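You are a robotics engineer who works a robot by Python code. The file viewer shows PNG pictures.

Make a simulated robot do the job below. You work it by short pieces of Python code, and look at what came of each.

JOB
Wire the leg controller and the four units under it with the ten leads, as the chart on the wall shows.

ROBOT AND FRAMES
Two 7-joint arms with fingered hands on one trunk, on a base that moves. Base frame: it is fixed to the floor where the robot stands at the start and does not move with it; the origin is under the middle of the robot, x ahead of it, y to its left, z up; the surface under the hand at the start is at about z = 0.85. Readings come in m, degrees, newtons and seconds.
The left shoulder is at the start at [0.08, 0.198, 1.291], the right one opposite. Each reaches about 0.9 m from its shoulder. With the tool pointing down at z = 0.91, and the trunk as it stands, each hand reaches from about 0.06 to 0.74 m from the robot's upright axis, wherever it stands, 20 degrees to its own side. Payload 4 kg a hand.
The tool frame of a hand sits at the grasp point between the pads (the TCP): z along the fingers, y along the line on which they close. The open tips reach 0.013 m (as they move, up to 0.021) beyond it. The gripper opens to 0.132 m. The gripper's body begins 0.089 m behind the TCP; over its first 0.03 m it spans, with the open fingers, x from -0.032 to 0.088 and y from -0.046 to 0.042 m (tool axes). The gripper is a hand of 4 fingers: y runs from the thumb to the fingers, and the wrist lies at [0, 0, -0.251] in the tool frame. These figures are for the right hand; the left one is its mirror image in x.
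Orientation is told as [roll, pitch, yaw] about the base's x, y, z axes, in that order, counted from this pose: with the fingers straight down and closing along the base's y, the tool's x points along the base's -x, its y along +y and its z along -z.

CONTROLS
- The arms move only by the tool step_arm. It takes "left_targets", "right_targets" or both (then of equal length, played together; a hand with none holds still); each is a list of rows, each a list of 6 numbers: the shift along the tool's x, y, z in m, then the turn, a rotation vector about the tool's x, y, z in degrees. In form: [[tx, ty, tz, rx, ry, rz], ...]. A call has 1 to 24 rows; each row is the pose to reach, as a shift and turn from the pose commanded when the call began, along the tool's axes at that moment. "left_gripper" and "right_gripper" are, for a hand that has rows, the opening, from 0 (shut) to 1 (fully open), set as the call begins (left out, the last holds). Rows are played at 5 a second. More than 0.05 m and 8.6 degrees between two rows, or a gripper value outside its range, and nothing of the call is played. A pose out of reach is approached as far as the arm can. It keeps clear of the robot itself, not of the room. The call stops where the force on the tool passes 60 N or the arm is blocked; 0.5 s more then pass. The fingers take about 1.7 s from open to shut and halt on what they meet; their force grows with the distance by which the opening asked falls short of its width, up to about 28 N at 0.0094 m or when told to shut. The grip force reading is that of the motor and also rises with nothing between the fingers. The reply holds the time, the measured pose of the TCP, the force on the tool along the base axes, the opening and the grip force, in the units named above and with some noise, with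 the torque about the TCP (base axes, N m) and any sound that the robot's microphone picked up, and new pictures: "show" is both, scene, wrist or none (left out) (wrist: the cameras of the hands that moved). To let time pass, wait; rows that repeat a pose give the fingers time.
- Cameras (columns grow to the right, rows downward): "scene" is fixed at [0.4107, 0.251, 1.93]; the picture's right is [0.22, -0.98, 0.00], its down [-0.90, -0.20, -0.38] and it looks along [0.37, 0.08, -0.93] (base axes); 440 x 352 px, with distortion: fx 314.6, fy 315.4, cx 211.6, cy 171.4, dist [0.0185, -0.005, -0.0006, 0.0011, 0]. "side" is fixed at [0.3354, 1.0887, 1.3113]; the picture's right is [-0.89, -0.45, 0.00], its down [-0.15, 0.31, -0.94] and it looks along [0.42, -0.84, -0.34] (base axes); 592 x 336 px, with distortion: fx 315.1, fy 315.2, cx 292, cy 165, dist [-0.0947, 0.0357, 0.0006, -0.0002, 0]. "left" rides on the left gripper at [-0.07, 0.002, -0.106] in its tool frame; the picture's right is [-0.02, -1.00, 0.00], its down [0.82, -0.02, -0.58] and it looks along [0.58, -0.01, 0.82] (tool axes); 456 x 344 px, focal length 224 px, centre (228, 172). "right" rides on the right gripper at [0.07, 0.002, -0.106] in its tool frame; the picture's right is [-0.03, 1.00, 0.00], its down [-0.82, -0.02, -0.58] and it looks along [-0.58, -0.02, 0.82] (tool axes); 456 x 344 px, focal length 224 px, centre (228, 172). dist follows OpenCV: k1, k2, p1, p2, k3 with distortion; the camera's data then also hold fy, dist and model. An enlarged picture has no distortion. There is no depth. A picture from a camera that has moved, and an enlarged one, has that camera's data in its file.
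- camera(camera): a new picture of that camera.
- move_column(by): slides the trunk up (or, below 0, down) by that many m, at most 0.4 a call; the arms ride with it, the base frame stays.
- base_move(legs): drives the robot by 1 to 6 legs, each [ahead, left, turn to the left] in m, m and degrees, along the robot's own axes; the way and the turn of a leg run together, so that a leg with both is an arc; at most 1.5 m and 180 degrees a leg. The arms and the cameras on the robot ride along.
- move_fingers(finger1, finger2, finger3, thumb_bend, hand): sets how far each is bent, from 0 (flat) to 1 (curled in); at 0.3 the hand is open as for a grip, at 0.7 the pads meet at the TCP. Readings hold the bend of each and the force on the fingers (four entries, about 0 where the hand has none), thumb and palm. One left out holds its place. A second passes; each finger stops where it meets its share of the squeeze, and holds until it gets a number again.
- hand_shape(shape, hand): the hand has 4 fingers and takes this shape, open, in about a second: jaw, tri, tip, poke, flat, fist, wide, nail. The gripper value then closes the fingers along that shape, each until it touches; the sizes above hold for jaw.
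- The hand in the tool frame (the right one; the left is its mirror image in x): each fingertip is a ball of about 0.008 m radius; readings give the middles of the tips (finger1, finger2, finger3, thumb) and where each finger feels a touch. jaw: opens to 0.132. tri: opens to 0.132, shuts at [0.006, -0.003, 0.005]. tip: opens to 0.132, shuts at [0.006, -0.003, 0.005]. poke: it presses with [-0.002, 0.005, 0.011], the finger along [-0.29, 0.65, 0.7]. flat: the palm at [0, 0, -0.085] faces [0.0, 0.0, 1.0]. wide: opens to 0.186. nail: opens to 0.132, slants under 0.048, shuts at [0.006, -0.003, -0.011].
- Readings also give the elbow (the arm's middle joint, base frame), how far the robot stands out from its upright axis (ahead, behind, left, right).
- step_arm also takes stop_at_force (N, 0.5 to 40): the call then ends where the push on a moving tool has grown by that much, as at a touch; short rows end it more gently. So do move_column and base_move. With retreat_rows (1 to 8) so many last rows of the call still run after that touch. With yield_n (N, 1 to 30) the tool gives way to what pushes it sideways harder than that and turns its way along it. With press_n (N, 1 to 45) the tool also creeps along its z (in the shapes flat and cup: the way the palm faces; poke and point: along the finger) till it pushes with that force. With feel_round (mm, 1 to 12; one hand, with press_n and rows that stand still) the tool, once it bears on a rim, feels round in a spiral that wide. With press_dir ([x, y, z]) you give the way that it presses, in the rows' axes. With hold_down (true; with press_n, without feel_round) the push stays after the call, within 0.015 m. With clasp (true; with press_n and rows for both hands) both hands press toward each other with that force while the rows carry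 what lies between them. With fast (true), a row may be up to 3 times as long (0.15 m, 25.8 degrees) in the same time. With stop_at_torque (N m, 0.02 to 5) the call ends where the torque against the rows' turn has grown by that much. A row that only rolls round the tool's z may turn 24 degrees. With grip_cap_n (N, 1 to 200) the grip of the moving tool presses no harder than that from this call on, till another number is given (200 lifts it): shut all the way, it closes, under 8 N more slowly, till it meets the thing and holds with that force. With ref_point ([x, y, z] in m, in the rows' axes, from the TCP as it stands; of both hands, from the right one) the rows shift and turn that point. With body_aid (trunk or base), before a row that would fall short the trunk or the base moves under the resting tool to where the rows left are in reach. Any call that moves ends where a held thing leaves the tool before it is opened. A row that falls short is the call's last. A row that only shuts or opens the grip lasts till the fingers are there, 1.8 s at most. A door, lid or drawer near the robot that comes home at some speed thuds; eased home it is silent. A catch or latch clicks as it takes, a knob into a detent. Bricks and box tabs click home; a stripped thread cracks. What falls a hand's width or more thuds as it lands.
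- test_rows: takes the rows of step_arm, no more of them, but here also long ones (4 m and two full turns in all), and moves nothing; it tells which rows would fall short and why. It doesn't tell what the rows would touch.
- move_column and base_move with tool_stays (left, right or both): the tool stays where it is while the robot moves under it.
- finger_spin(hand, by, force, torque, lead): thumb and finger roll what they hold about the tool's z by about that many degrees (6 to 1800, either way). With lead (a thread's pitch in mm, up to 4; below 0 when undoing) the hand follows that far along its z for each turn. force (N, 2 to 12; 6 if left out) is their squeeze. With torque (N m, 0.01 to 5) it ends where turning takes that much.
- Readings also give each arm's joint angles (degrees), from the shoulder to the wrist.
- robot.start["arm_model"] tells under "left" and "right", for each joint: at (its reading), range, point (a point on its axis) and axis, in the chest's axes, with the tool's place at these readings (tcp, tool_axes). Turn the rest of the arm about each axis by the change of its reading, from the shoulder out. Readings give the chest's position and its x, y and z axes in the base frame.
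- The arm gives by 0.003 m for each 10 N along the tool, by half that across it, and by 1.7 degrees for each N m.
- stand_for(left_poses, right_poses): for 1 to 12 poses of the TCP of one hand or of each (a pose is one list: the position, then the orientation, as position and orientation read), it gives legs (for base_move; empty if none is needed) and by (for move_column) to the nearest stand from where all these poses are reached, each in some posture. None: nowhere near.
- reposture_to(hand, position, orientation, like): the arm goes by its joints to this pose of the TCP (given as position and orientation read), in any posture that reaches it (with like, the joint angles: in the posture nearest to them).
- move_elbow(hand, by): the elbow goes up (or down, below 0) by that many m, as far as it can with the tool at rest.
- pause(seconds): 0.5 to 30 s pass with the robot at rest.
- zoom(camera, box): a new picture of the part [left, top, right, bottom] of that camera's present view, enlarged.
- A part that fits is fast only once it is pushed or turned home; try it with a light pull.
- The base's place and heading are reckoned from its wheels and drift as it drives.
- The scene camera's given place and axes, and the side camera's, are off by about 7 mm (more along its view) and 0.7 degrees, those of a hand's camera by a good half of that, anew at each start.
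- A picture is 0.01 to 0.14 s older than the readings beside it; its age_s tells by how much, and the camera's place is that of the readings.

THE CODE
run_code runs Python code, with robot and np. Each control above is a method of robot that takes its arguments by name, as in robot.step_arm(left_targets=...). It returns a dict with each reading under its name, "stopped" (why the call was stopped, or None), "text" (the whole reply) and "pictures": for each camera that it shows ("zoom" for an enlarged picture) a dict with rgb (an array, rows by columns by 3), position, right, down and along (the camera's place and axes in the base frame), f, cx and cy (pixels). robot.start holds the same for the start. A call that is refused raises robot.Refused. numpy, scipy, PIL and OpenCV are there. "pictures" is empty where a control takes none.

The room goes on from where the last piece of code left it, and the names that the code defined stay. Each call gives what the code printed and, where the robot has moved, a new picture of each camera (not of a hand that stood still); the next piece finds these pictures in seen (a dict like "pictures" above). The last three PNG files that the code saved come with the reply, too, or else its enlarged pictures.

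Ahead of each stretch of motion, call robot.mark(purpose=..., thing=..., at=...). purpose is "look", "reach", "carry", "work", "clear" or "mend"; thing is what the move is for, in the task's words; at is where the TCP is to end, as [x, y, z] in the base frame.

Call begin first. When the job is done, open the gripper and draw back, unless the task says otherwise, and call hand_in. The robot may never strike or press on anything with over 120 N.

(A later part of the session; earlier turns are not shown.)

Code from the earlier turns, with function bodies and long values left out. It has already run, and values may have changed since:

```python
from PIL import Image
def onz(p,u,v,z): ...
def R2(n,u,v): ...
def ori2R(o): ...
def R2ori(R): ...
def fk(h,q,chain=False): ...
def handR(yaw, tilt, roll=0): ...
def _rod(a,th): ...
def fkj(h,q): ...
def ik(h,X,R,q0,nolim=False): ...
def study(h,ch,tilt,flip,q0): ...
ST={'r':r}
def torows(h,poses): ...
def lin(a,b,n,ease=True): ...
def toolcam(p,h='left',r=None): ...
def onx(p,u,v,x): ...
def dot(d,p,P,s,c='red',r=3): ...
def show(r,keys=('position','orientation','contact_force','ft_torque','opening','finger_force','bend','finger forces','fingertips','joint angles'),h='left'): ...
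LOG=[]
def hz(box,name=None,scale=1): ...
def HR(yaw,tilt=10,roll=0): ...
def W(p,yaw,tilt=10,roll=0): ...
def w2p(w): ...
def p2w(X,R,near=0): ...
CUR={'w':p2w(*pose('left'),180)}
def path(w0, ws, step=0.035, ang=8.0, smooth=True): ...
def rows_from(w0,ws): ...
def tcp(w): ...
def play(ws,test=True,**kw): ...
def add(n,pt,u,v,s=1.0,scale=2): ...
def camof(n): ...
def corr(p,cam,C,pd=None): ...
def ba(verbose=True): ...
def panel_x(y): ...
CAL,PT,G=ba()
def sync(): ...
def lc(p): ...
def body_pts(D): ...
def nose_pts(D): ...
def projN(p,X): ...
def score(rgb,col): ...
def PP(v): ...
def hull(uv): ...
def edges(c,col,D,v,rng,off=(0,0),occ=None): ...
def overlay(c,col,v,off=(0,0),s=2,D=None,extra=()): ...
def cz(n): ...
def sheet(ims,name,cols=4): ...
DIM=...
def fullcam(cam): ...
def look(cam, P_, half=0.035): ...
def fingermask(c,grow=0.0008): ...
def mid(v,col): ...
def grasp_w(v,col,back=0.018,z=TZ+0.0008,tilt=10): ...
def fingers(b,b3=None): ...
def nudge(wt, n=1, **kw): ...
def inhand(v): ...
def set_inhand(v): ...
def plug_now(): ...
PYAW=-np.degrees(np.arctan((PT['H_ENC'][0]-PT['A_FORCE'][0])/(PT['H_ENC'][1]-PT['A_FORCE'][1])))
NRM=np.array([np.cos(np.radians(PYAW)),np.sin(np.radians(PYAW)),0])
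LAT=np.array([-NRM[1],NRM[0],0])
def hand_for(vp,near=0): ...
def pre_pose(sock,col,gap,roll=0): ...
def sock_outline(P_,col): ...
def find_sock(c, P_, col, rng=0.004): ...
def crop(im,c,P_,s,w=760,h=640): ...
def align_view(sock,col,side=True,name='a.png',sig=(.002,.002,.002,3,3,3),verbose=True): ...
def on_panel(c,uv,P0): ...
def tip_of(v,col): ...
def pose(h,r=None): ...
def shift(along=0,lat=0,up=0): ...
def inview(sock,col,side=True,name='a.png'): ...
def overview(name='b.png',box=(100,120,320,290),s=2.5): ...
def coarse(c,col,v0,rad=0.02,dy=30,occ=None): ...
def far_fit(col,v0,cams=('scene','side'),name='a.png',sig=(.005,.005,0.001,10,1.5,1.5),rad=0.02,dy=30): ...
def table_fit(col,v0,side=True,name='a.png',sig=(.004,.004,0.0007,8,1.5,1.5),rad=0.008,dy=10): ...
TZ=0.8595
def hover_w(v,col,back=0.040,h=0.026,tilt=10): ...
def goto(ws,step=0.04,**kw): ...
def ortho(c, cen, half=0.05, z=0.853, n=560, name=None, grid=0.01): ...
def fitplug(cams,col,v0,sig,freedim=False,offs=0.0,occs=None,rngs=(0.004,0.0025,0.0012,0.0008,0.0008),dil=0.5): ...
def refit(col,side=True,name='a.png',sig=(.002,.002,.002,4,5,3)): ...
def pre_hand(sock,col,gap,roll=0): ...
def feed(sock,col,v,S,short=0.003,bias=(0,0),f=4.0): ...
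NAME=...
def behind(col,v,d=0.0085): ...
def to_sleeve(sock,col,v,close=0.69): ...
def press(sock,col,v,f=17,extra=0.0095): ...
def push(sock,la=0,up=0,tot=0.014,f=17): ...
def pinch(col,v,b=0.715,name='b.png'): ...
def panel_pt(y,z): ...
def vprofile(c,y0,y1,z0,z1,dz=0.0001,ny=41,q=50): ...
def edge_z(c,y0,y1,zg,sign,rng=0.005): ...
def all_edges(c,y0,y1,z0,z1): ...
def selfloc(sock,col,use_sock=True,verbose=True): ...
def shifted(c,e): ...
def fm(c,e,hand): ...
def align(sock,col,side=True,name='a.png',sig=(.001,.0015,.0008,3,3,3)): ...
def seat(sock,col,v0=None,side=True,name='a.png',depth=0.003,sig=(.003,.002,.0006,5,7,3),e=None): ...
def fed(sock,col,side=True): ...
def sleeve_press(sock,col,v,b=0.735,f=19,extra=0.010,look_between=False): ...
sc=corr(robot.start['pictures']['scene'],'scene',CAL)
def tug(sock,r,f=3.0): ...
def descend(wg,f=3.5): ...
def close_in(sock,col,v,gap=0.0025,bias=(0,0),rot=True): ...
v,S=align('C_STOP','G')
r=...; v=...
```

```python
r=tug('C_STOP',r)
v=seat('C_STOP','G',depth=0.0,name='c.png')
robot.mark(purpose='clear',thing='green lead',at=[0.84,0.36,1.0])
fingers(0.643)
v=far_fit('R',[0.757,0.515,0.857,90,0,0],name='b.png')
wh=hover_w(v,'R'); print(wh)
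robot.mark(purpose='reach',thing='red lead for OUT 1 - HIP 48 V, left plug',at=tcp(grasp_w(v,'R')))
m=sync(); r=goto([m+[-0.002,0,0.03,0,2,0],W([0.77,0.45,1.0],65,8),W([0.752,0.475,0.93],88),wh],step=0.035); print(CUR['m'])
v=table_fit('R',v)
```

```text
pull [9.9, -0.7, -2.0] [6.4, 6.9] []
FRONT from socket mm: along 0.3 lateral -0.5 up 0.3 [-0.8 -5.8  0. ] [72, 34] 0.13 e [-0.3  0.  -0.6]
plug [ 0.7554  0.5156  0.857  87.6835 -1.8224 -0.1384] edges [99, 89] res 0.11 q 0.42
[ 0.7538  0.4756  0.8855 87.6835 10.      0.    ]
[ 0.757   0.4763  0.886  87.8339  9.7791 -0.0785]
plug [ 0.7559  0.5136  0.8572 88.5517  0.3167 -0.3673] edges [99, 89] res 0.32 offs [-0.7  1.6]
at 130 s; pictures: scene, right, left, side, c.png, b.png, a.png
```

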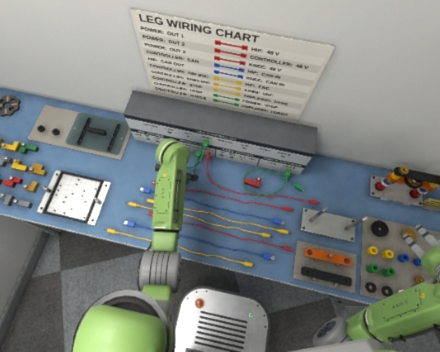

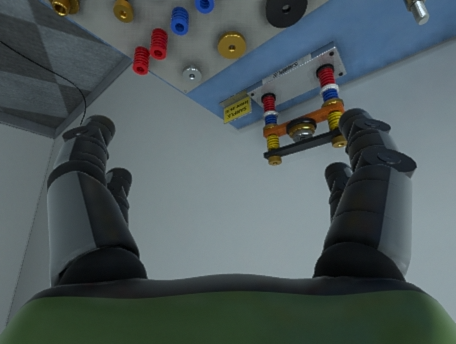

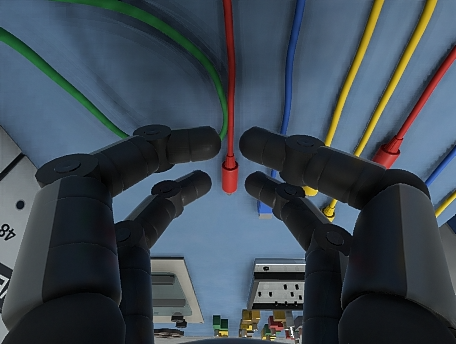

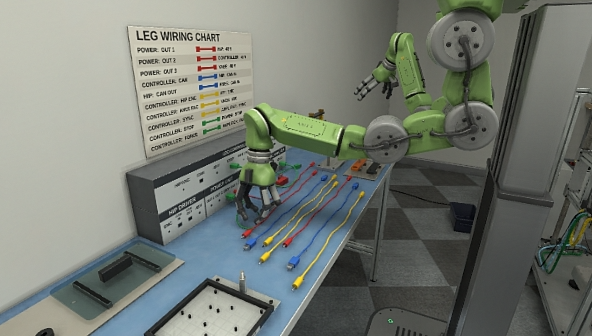

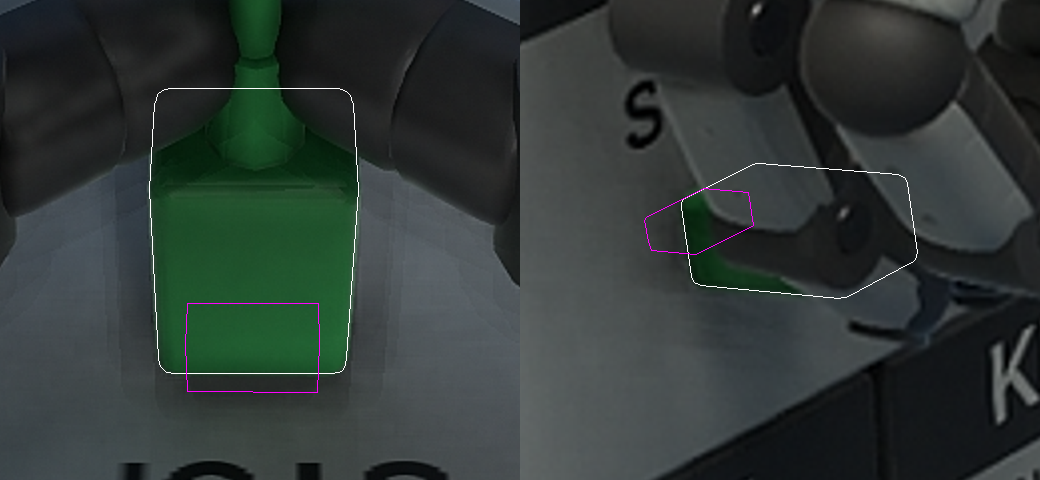

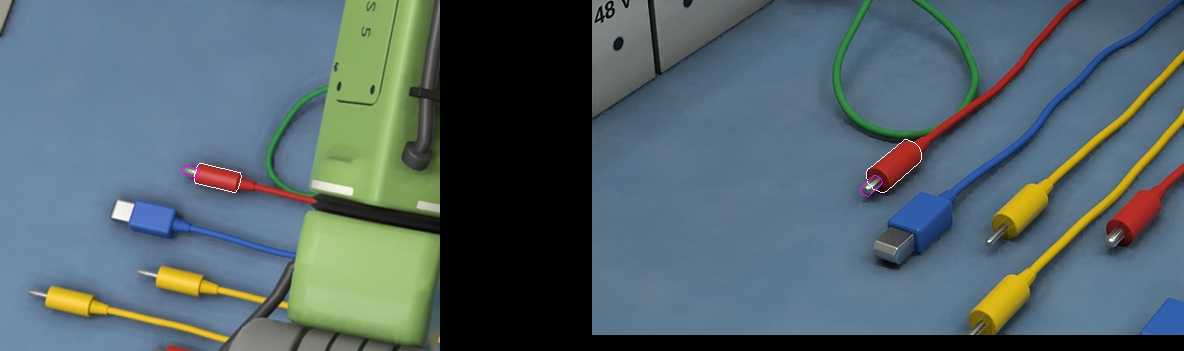

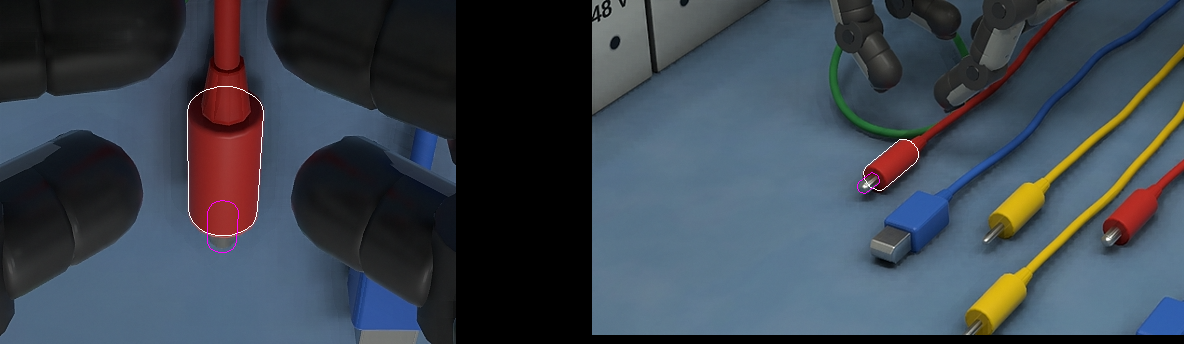

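```python
def tug(sock,r,f=3.5):
    m=CUR['w'].copy();f0=max(0,-r['left_contact_force'][0]);d=(f0+f)/2000+(0.003 if r['stopped'] else 0)
    robot.mark(purpose='work',thing='light pull on plug in '+NAME[sock],at=tcp(m+shift(-0.002)))
    n=int(np.ceil(d/0.004))
    r=play([m+shift(-d*(k+1)/n) for k in range(n)],test=False); print('pull',r['left_contact_force'],r['left_finger forces'][1:3],[l for l in r['text'].split('\n') if 'heard' in l]); return r
wg=grasp_w(v,'R',DIM['R']['L']+0.0075,TZ,8)
c=look('left',mid(v,'R')-[0,0.02,0],0.05); ortho(c,mid(v,'R')-[0,0.02,0],0.045,name='b.png')
print(wg)
```

```text
[ 0.755   0.4807  0.8595 88.5517  8.      0.    ]
at 130 s; pictures: b.png
```

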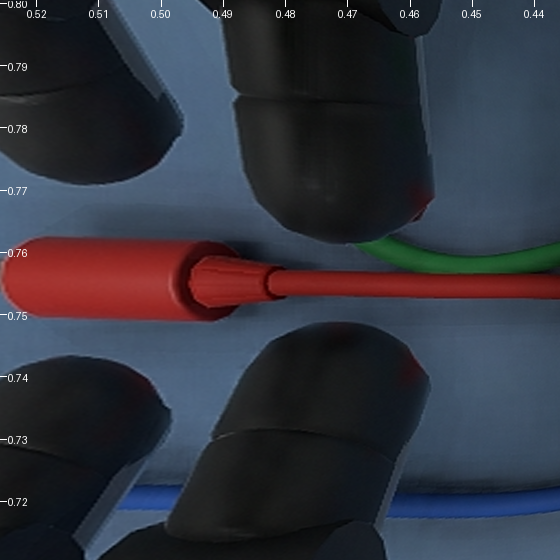

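```python
robot.mark(purpose='reach',thing='red lead for OUT 1 - HIP 48 V, left plug',at=tcp(wg))
fingers(0.66); r=descend(wg)
v=table_fit('R',v,rad=0.004); print(inhand(v))
```

```text
STOPPED stopped in row 4 (left hand): the force on the tool changed by as much as was asked; the commanded pose now lies on the row's line, as far along as the tool got
down at [ 0.7553  0.4784  0.862  88.2191  7.9993  0.032 ] [1.5, -0.9, 2.3] [0.1, 0.0, 0.1, 0.0, 0.1, 0.1] None
plug [ 0.7561  0.5148  0.8575 88.3057  0.7065 -0.4168] edges [99, 85] res 0.27 offs [0.9 1.2]
(array([ 0.0364,  0.0004, -0.0046]), np.float64(0.08658563911950523))
at 133 s; pictures: scene, left, side, a.png
```

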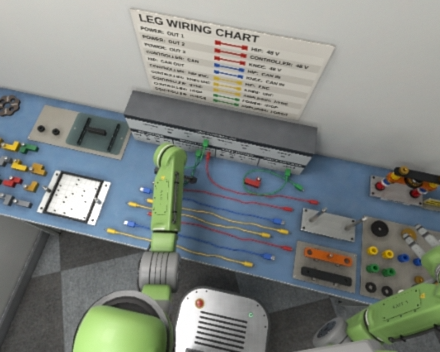

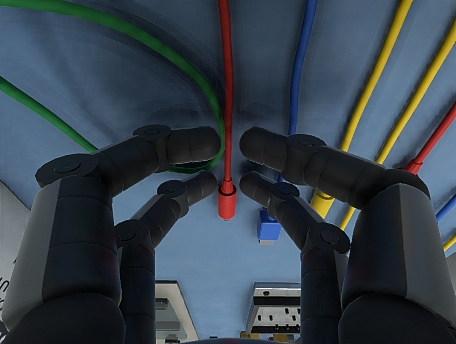

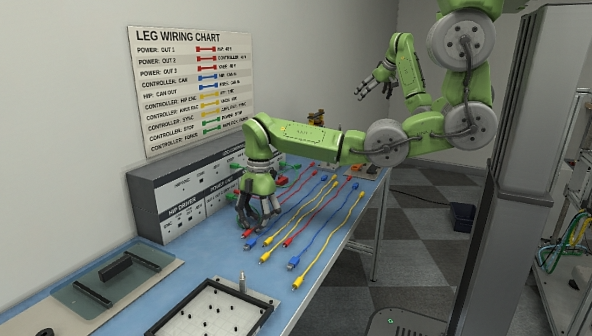

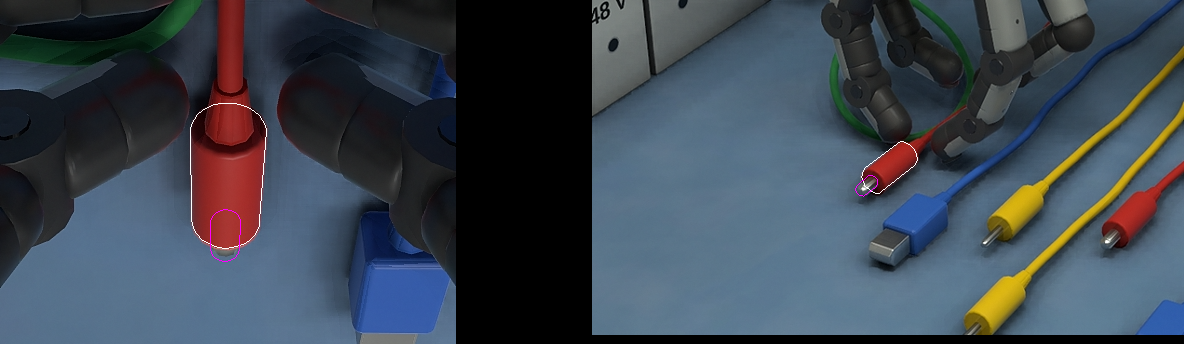

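```python
def settle(v,col,back,dz=-0.002):
    ih,dy=inhand(v);m=sync();a=np.radians(m[3]);f=np.array([np.cos(a),np.sin(a),0]);n=np.array([-f[1],f[0],0])
    d=f*(ih[0]-back)+n*ih[1]
    r=play([m+np.r_[d,dy*0.8,0,0],m+np.r_[d+[0,0,dz],dy*0.8,0,0]],test=False); print('settled',(d*1e3).round(1),r['left_contact_force'],r['left_finger forces']); return r
settle(v,'R',0.0328)
v=table_fit('R',v,rad=0.003,name='c.png'); print(inhand(v))
v=pinch('R',v,0.735)
```

```text
settled [-0.2  3.7  0. ] [1.5, -1.3, 2.9] [0.0, 0.1, 0.0, 0.1, 0.1, 0.0]
plug [ 0.7542  0.5147  0.8576 88.4135  0.4872 -0.3771] edges [86, 85] res 0.24 offs [-2.7 -0.1]
(array([ 0.0332, -0.001 , -0.0045]), np.float64(0.047790774824619575))
pinch [0.2, 8.2, 8.1, 0.0, 0.0, 0.0] [[0.0171, 0.0062, 0.003], [0.0175, -0.0061, 0.0033]] [0.1, -0.6, 2.0]
plug [ 0.7549  0.5157  0.8587 86.5741  2.7524  0.1657] edges [56, 91] res 0.2 offs [ 1.9 -0.1]
inhand (array([ 0.033 , -0.0001, -0.0017]), np.float64(-1.702606362801646))
at 135 s; pictures: scene, left, side, c.png, b.png
```

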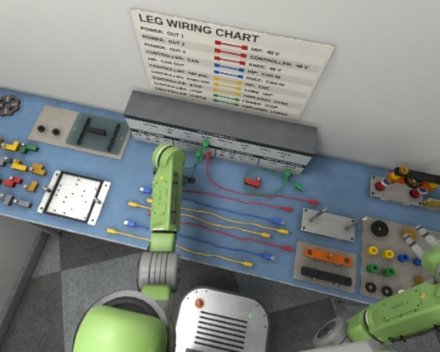

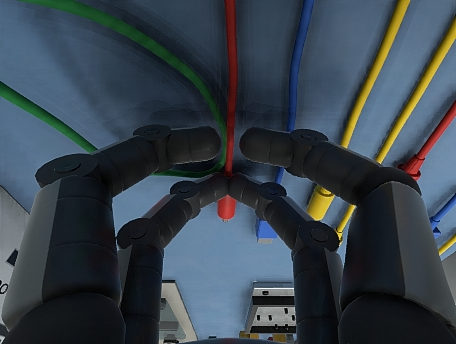

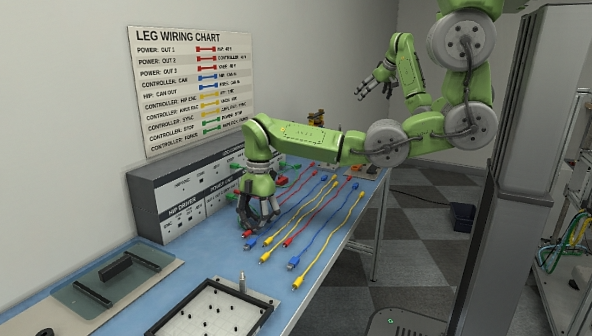

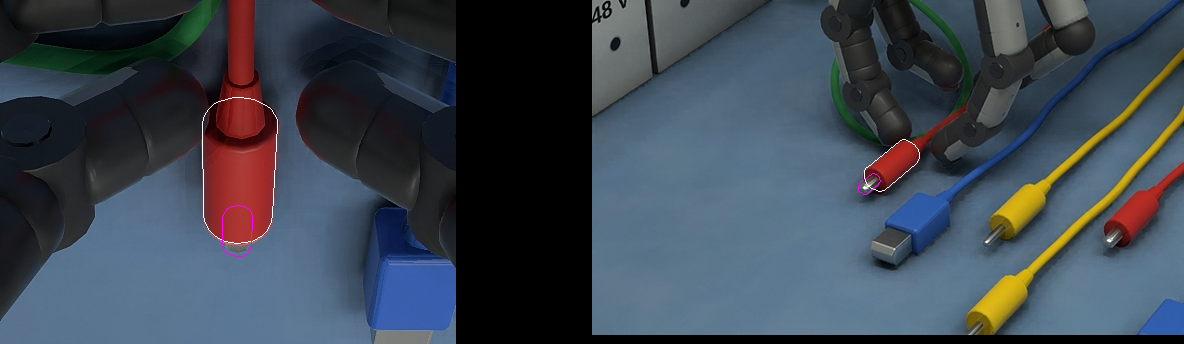

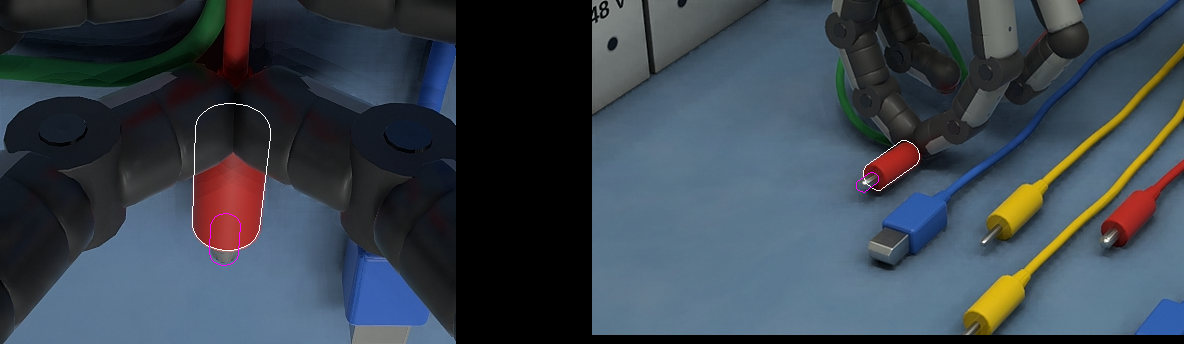

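```python
robot.mark(purpose='mend',thing='red lead, left plug',at=tcp(grasp_w(v,'R',0.019,TZ,8)))
fingers(0.645)
v=table_fit('R',v,rad=0.003,name='c.png'); print(inhand(v))
ih,dy=inhand(v);m=sync();a=np.radians(m[3]);f=np.array([np.cos(a),np.sin(a),0]);n=np.array([-f[1],f[0],0]);d=f*(ih[0]-0.0195)+n*ih[1]
r=play([m+np.r_[d*0.5+[0,0,0.002],dy/2,0,0],m+np.r_[d+[0,0,0.001],dy,0,0],m+np.r_[d+[0,0,-0.001],dy,0,0]],test=False); print(r['left_contact_force'],r['left_finger forces'])
v=table_fit('R',v,rad=0.003,name='c.png'); print(inhand(v))
v=pinch('R',v,0.725)
```

```text
plug [ 0.7561  0.5144  0.8579 86.9942  0.8878  0.3214] edges [100, 90] res 0.2 offs [0.1 2.8]
(array([ 0.0318, -0.0012, -0.0028]), np.float64(-1.2881091271742662))
[0.2, -0.7, 2.0] [0.0, 1.5, 0.7, 0.0, 0.0, 0.0]
plug [ 0.7548  0.5162  0.8582 87.1524  1.1748  0.2268] edges [99, 83] res 0.26 offs [-0.5  1.2]
(array([ 0.02  ,  0.0007, -0.0019]), np.float64(-0.17835271374781314))
pinch [0.0, 6.6, 5.8, 0.0, 0.1, 0.0] [[0.0186, 0.0134, 0.0062], [0.0178, -0.0089, 0.0056]] [-0.7, -0.1, 3.6]
plug [ 0.7555  0.5157  0.858  87.3426  1.6273  0.4276] edges [51, 76] res 0.32 offs [-1.8  0.9]
inhand (array([ 0.0199, -0.0014, -0.0031]), np.float64(-0.018858341893775332))
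at 137 s; pictures: scene, left, side, c.png, b.png
```

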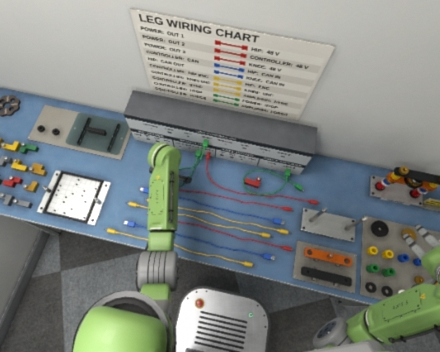

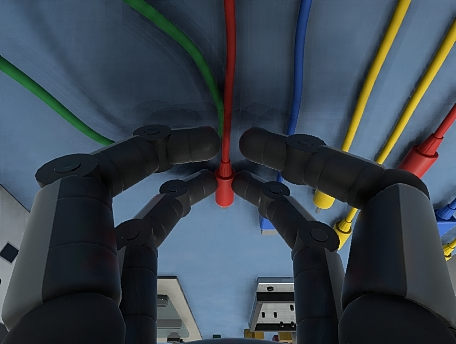

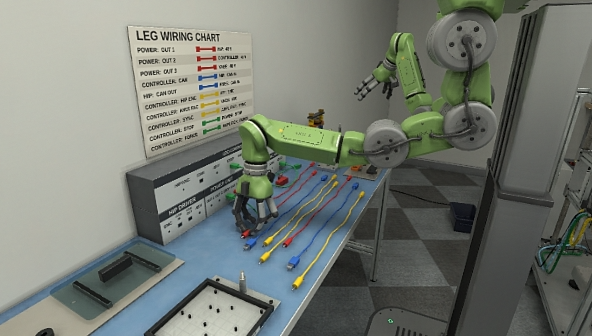

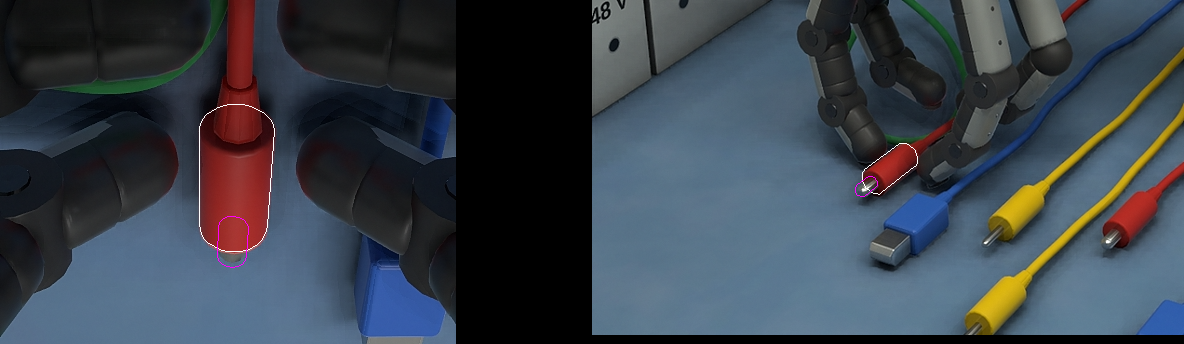

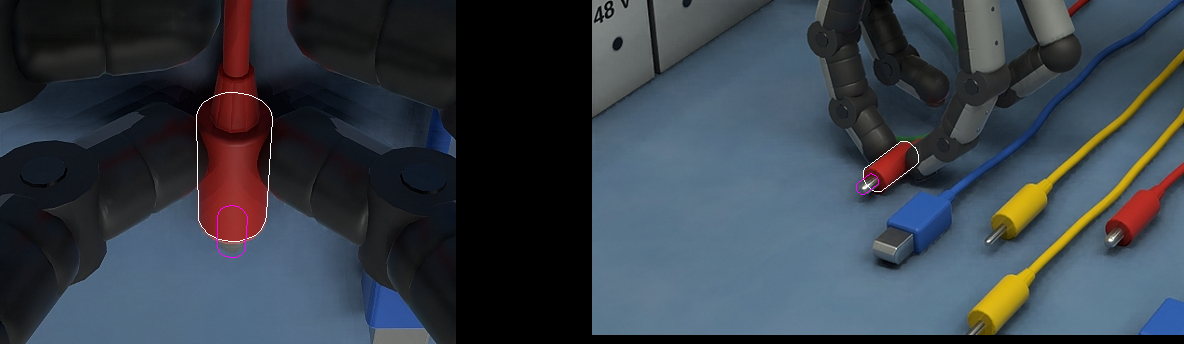

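```python
def lift(h=0.03,back=0.0,**kw):
    m=sync();a=np.radians(m[3]);f=np.array([np.cos(a),np.sin(a),0,0,0,0])
    return [m+[0,0,h,0,0,0]-f*back]
def lineup(sock,col,side=True,tol=0.0013):
    v,S=align(sock,col,side);e=tip_of(v,col)-S
    if max(abs(e@LAT),abs(e[2]))>tol or -(e@NRM)>0.009:
        close_in(sock,col,v,0.004 if -(e@NRM)>0.004 else -(e@NRM));v,S=align(sock,col,side)
    return v
wt=pre_hand('H_48','R',0.009); print(wt)
robot.mark(purpose='carry',thing='red lead to HIP: 48 V',at=tcp(wt))
r=goto(lift(0.035)+[W([0.80,0.535,0.905],50,8),wt+shift(-0.018,0.002,0.003)+[0,0,0,4,0,0],wt],step=0.025); print(CUR['m'],r['left_finger forces'])
v=lineup('H_48','R')
```

```text
[ 0.8712  0.5076  0.8848 -0.8834  6.6179 -0.    ]
[ 0.8736  0.5047  0.883  -1.0824  6.6836 -0.233 ] [0.0, 4.5, 4.4, 0.1, 0.1, 0.0]
selfloc [0.62, 0.18, ('sock', np.float64(1.03))] area 1.08 e mm [ 1.7 -0.6 -0.2]
angles [0.2 0.9 0.1] moved in hand [-0.3 -0.3 -0.1] [1.3 0.9 0. ] [48, 0] 0.12 side off [0. 0.]
TIP from socket mm: along -8.5 lateral -2.5 up -1.5
asked [4.5 2.4 1.5] [-0.6, 0.2, 0.5]
selfloc [0.0, -0.55, ('sock', np.float64(0.38))] area 1.07 e mm [ 1.8  0.5 -1. ]
angles [0.3 1.6 0.1] moved in hand [-0.  -0.   0.1] [0.  0.7 0. ] [56, 0] 0.16 side off [0. 0.]
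TIP from socket mm: along -5.2 lateral 1.7 up 0.6
at 141 s; pictures: scene, left, side, a.png
```

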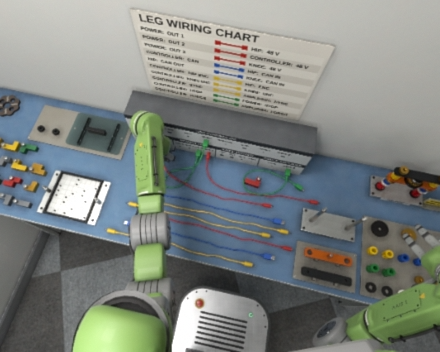

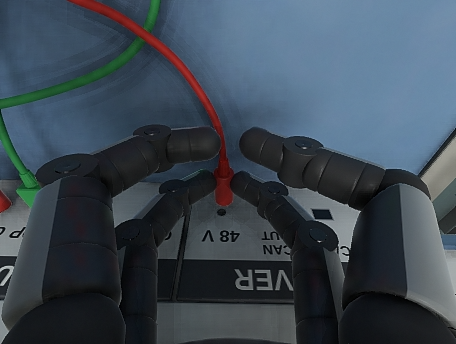

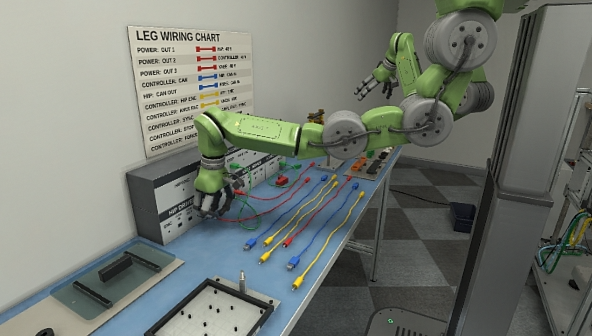

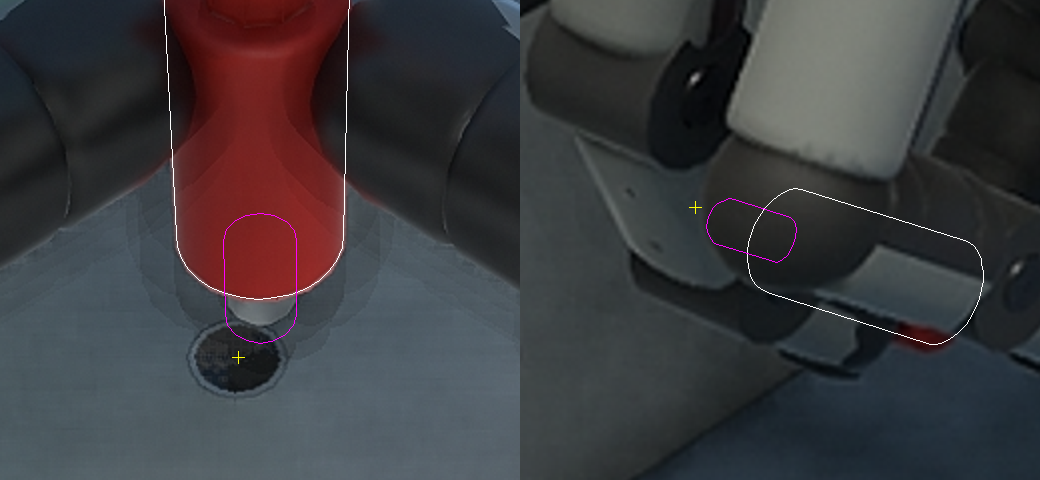

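```python
ft0=np.array(ST['r']['left_fingertips'])[1:3].mean(0)
r=fingers(0.73); print(r['left_finger forces'],r['left_fingertips'][1:3])
def follow_tips(ft0):
    d=np.array(ST['r']['left_fingertips'])[1:3].mean(0)-ft0;d[0]=0;CUR['ih']=(CUR['ih'][0]+d,CUR['ih'][1])
follow_tips(ft0)
v,S=align('H_48','R',side=False)
```

```text
[0.2, 8.2, 8.0, 0.0, 0.0, 0.1] [[0.0184, 0.0125, 0.0047], [0.0185, -0.0092, 0.0061]]
selfloc [-0.03, -0.53, ('sock', np.float64(0.31))] area 1.11 e mm [ 1.6  0.6 -0.9]
angles [0.2 1.7 0.1] moved in hand [ 0.1 -0.1  0.2] [-0.2  0.1  0. ] [51] 0.16 side off []
TIP from socket mm: along -4.8 lateral 2.8 up 1.2
at 142 s; pictures: scene, side, a.png
```

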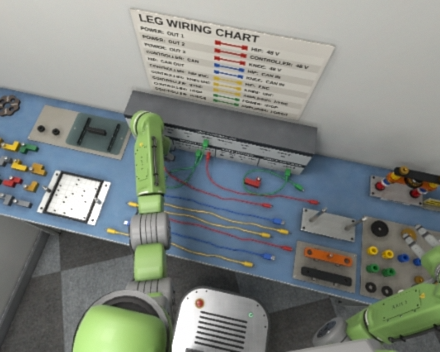

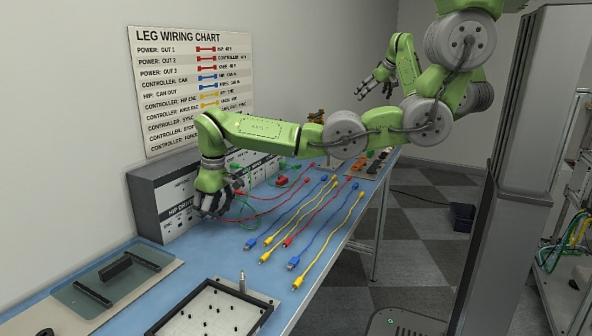

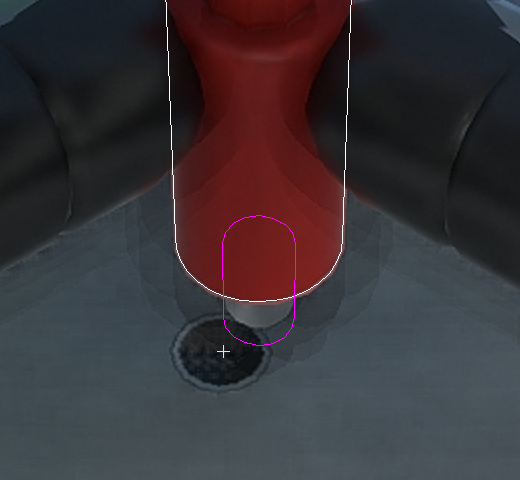

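```python
close_in('H_48','R',v,0.0028,bias=(0.0011,0.0003))
v,S=align('H_48','R',side=False)
```

```text
asked [ 2.  -1.7 -0.9] [-0.3, -0.2, -0.3]
selfloc [0.24, -0.25, ('sock', np.float64(0.64))] area 1.06 e mm [ 1.7 -1.2 -0.7]
angles [0.1 1.7 0.1] moved in hand [-0.1 -0.   0. ] [-0.  -0.1  0. ] [51] 0.13 side off []
TIP from socket mm: along -3.0 lateral 1.5 up -0.5
at 143 s; pictures: scene, side, a.png
```

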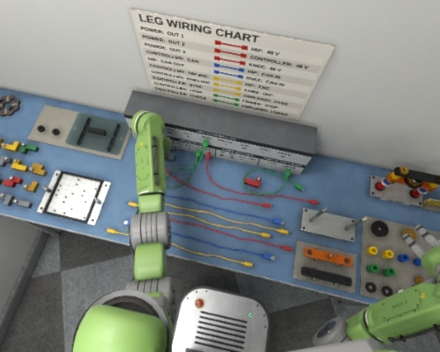

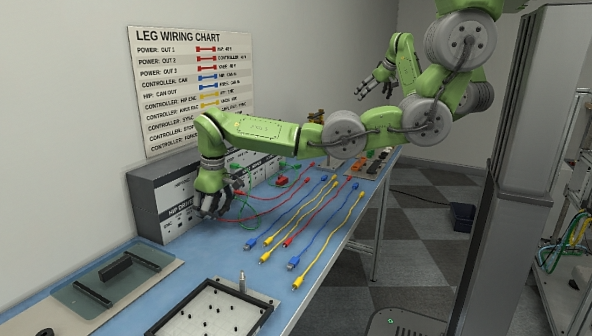

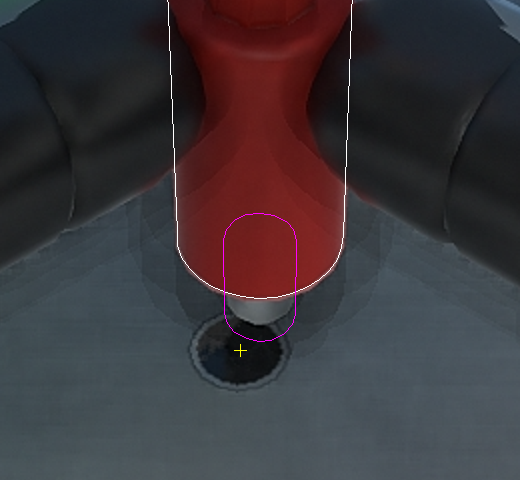

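```python
def feed(sock,col,v,depth=0.0065,f=4.5):
    e=tip_of(v,col)-PT[sock];gap=-(e@NRM);la=-(e@LAT);up=-e[2];m=sync();tot=gap+depth
    ds=[max(gap-0.001,0.0005)];ds+=list(np.arange(ds[-1]+0.0035,tot-0.001,0.0035))+[tot]
    robot.mark(purpose='work',thing='plug into '+NAME[sock],at=tcp(m+shift(tot,la,up)))
    r=play([m+shift(d,la,up) for d in ds],test=False,stop_at_force=f); print('feed',r['left_contact_force'],r['left_finger forces'][1:3],'moved',((CUR['m']-m)[:3]*1e3).round(1),'asked',(shift(tot,la,up)[:3]*1e3).round(1))
    return r
r=feed('H_48','R',v,f=5)
v=fed('H_48','R')
```

```text
STOPPED stopped in row 3 (left hand): the force on the tool changed by as much as was asked; the commanded pose now lies on the row's line, as far along as the tool got
feed [-1.0, 1.2, 0.3] [8.2, 8.2] moved [ 5.5 -1.1 -0.1] asked [ 9.5 -1.7  0.5]
FRONT from socket mm: along -5.2 lateral -0.8 up 0.0 [ 0.9 11.   0.1] [53, 0] 0.31 e [ 1.7 -0.  -0.6]
at 144 s; pictures: scene, left, side, a.png
```

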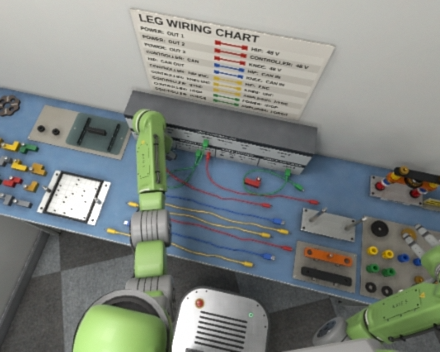

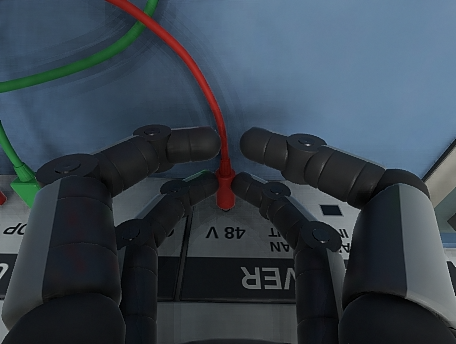

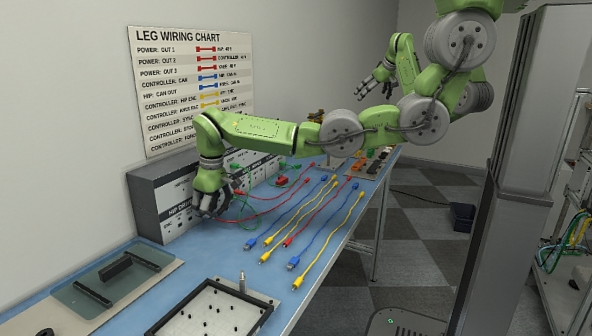

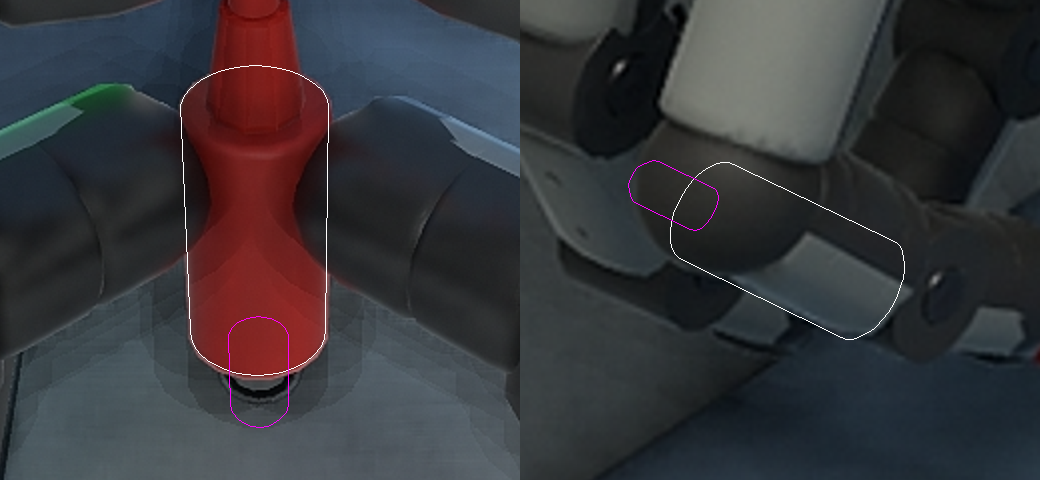

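```python
def finish(sock,col,v,side=True,opening=None,extra=0.009):
    robot.mark(purpose='work',thing='press plug home in '+NAME[sock],at=tcp(W(PT[sock]-NRM*0.033,PYAW,8)))
    fingers(opening or (0.64 if DIM[col]['box'] else 0.65)); v=seat(sock,col,v,side,name='b.png')
    if (v[:3]-PT[sock])@NRM<-DIM[col]['nl']+0.001 or abs(v[4])>16 or abs((v[:3]-PT[sock])@LAT)>0.0035: print('NOT SAFE'); return None,v
    r=sleeve_press(sock,col,v,extra=extra)
    v=seat(sock,col,None,side,depth=0.0005)
    return r,v
r,v=finish('H_48','R',v,side=False)
```

```text
FRONT from socket mm: along -5.1 lateral -0.6 up 0.2 [-0.1 10.2  0.1] [99] 0.15 e [ 1.5 -0.  -0.6]
sleeve [0.1, 2.3, 1.8, 0.1, 0.1, 0.0] [-2.1, -0.8, -0.2] [[0.0181, 0.0029, 0.0006], [0.0185, -0.003, 0.0016]]
weak hold on sleeve
FRONT from socket mm: along -2.4 lateral 0.8 up -0.0 [-0.8 -6.4 -0. ] [74] 0.17 e [-0.   0.  -0.1]
at 147 s; pictures: scene, left, side, b.png, a.png
```

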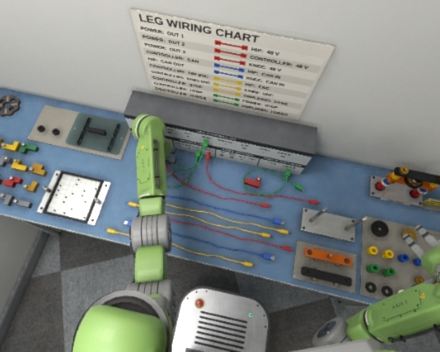

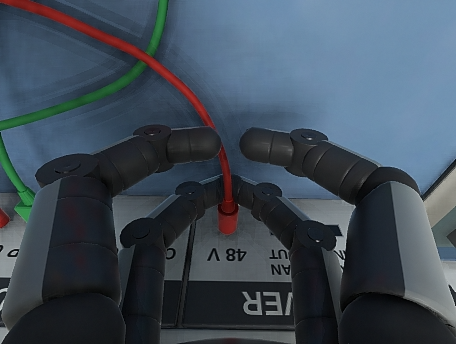

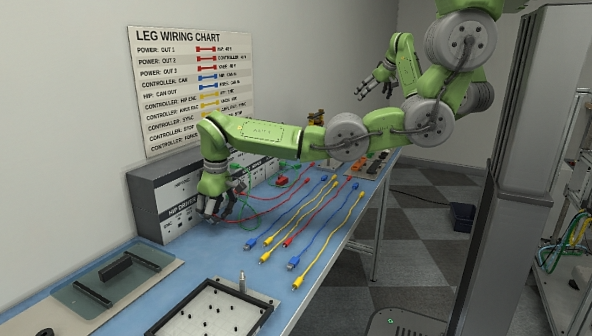

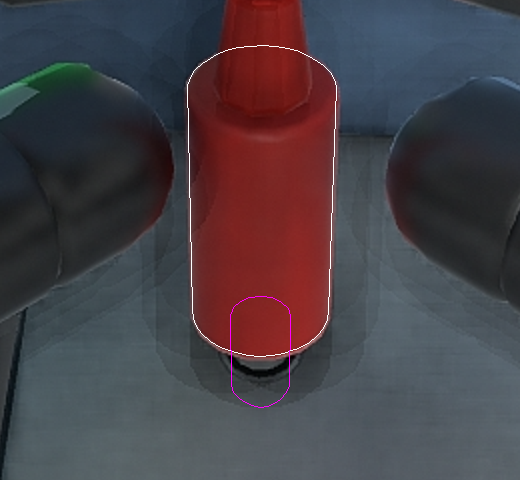

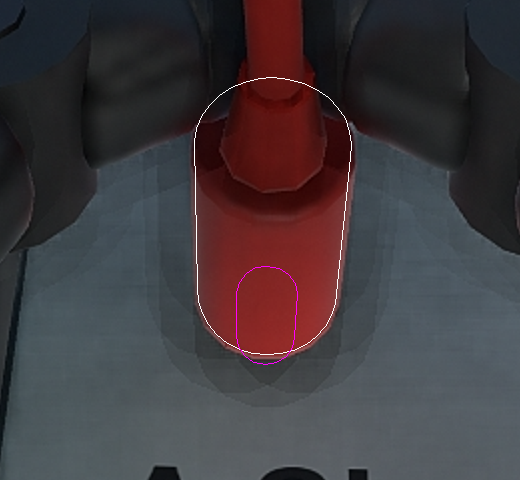

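```python
print(p2w(*pose('left')),PT['H_48'],ST['r'].get('left_touch'))
for w,m,t in LOG[-3:]: print(t,w,m)
# seated red plug in OUT 3 as the yardstick for the round model
c=look('left',PT['P_3']-NRM*0.015,0.03); c2=look('side',PT['H_48']-NRM*0.02,0.035); c3=look('left',PT['H_48']-NRM*0.02,0.03)
sheet([Image.fromarray(c3['rgb']).resize((912,688),Image.BICUBIC)],'a.png')
Image.fromarray(c2['rgb']).save('b.png')
```

```text
[ 0.8722  0.5061  0.8736 -0.952   6.6509 -0.1447] [0.9095 0.5056 0.8812] [None, [0.0213, 0.0015, -0.0025], [0.022, -0.002, 0.0005], None]
142.6 [ 0.8792  0.5082  0.8831 -0.9759  6.6473 -0.164 ] [ 0.8792  0.5069  0.8826 -0.9999  6.7177 -0.2252]
143.9 [ 0.8886  0.5052  0.883  -0.9999  6.7177 -0.2252] [ 0.8847  0.5057  0.8825 -1.0183  6.6596 -0.1658]
145.9 [ 0.873   0.5051  0.8737 -1.0298  6.664  -0.1778] [ 0.8739  0.5059  0.8741 -0.9537  6.7287 -0.1805]
at 147 s; pictures: a.png, b.png
```

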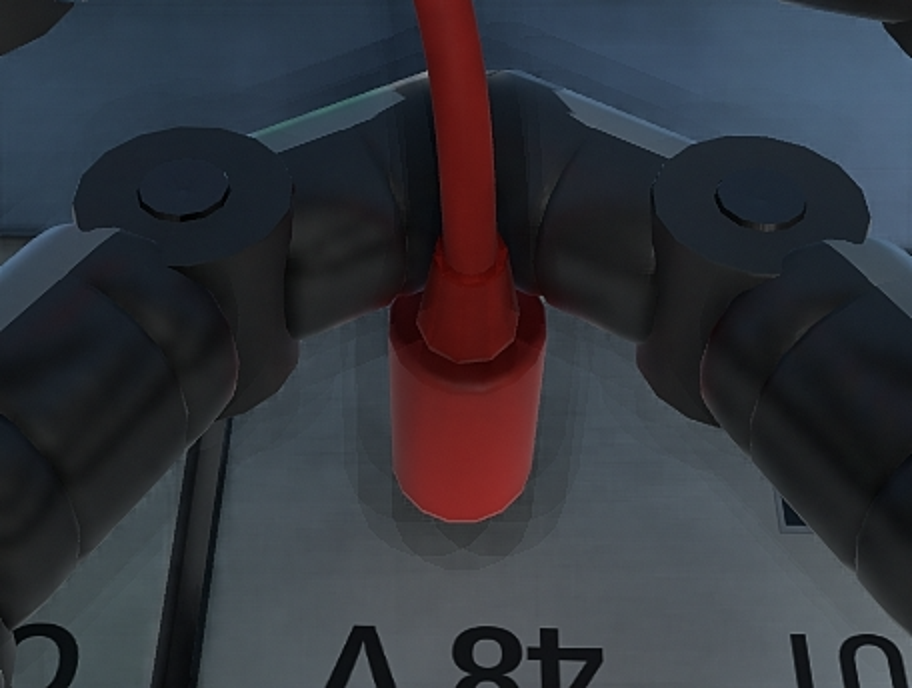

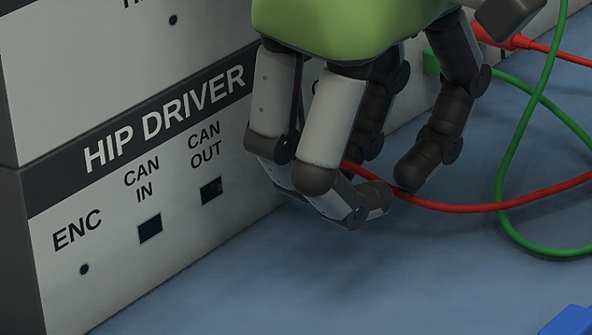

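```python
robot.mark(purpose='mend',thing='red plug in HIP: 48 V',at=[0.853,0.506,0.886])
fingers(0.655); v=seat('H_48','R',v,False,name='b.png')
def sleeve_press(sock,col,v,b=0.73,f=19,extra=0.009,dz=0.0004):
    e=CUR['e'];m=sync();X,R=PP(v);bp=behind(col,v,0.0078)
    gap=(PT[sock]-X)@NRM;mouth=X+R[:,0]*gap
    bp[2]=PT[sock][2]+0.75*(bp[2]-PT[sock][2])
    wt=m.copy();wt[:3]=bp+e+[0,0,dz]
    robot.mark(purpose='work',thing='press plug home in '+NAME[sock],at=tcp(wt+shift(gap)))
    r=play([m+(wt-m)*0.5,wt],test=False)
    r=fingers(b); ft=r['left_fingertips'];print('sleeve',r['left_finger forces'],r['left_contact_force'],ft[1:3],r.get('left_touch'))
    if min(r['left_finger forces'][1:3])<3 or ft[1][1]-ft[2][1]<0.0138: print('WEAK hold on sleeve'); return None
    d=mouth-bp;la=d@LAT;up=PT[sock][2]-bp[2]-0.001
    return push(sock,la,up,gap+0.001+extra,f)
r=sleeve_press('H_48','R',v)
v=seat('H_48','R',None,False,depth=0.0005)
```

```text
FRONT from socket mm: along -4.3 lateral 0.8 up -0.0 [-0.2  0.1  0. ] [99] 0.13 e [-0.   0.  -0.1]
sleeve [0.0, 8.0, 8.0, 0.0, 0.0, 0.0] [0.2, -0.4, -0.4] [[0.0177, 0.008, 0.004], [0.0182, -0.0079, 0.0028]] [None, [0.02, 0.003, 0.0016], [0.0202, -0.0028, 0.0026], None]
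t 152.1 stopped: None
   contact_force [-12.1, -0.6, 0.6]
   finger forces [0.0, 13.0, 9.6, 0.1, 0.0, 0.0]
   fingertips [[-0.0182, 0.0126, -0.0106], [0.0177, 0.008, 0.004], [0.0176, -0.0078, 0.0038], [-0.0181, -0.012, -0.0109]]
  >> heard: snap
moved [ 7.7  1.9 -2.8] asked [14.3  0.2 -0.9]
FRONT from socket mm: along 0.8 lateral 0.8 up 0.1 [-1.9 -1.3 -0. ] [74] 0.12 e [ 1.4 -0.  -1.4]
at 152 s; pictures: scene, left, side, b.png, a.png
```

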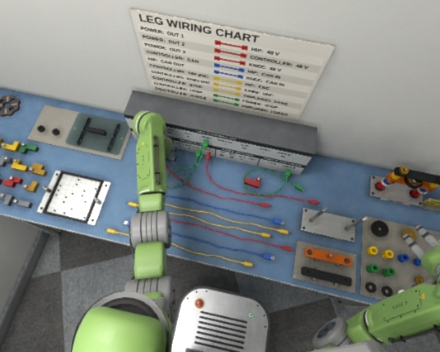

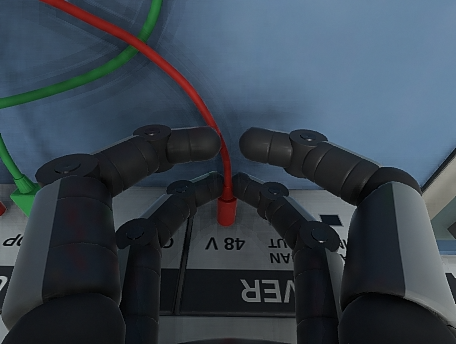

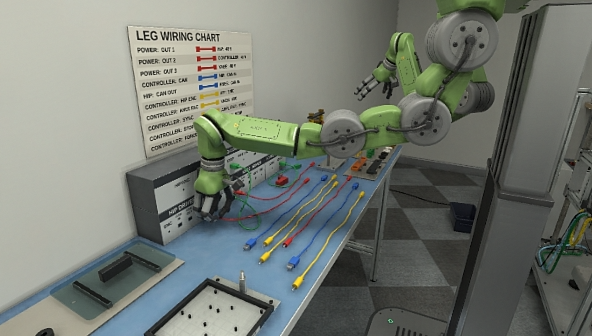

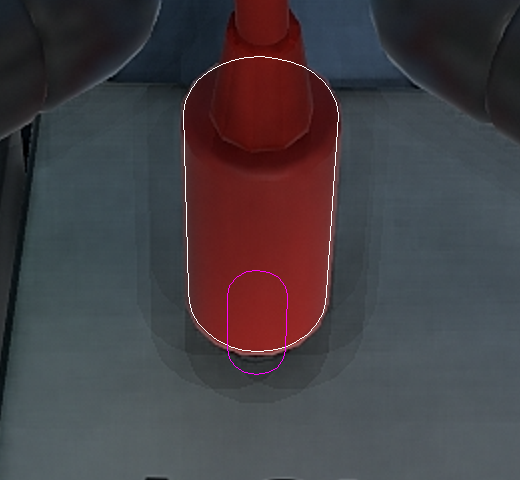

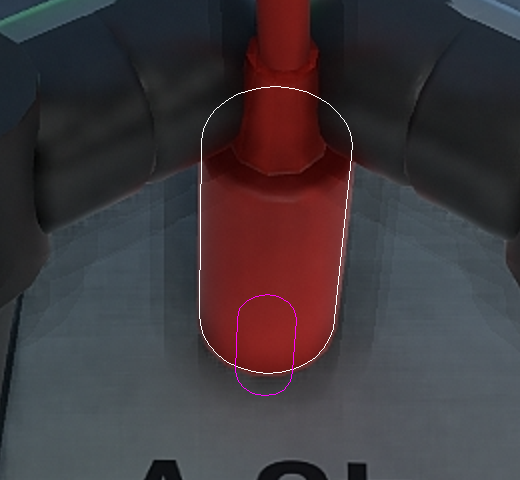

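```python
r=tug('H_48',r)
v=seat('H_48','R',None,False,depth=0.0,name='c.png')
robot.mark(purpose='clear',thing='red lead',at=[0.84,0.5,0.92])
fingers(0.645)
g=onz(sc,272,205.5,0.857); print(g)
v=far_fit('R',[g[0],g[1],0.857,-95,0,0],name='a.png')
c=look('scene',np.array([0.78,0.2,0.853]),0.2); ortho(c,np.array([0.77,0.17]),0.2,name='b.png',n=800,grid=0.05)
```

```text
pull [-2.4, 0.1, -0.2] [9.4, 8.7] []
FRONT from socket mm: along 1.1 lateral 0.3 up 0.1 [-0.7 -1.1  0. ] [74] 0.14 e [ 1.3 -0.  -0.4]
[0.763  0.0856 0.857 ]
plug [  0.7593   0.0967   0.8572 -89.1971   0.8265   0.105 ] edges [99, 101] res 0.09 q 0.44
at 154 s; pictures: scene, left, side, c.png, a.png, b.png
```

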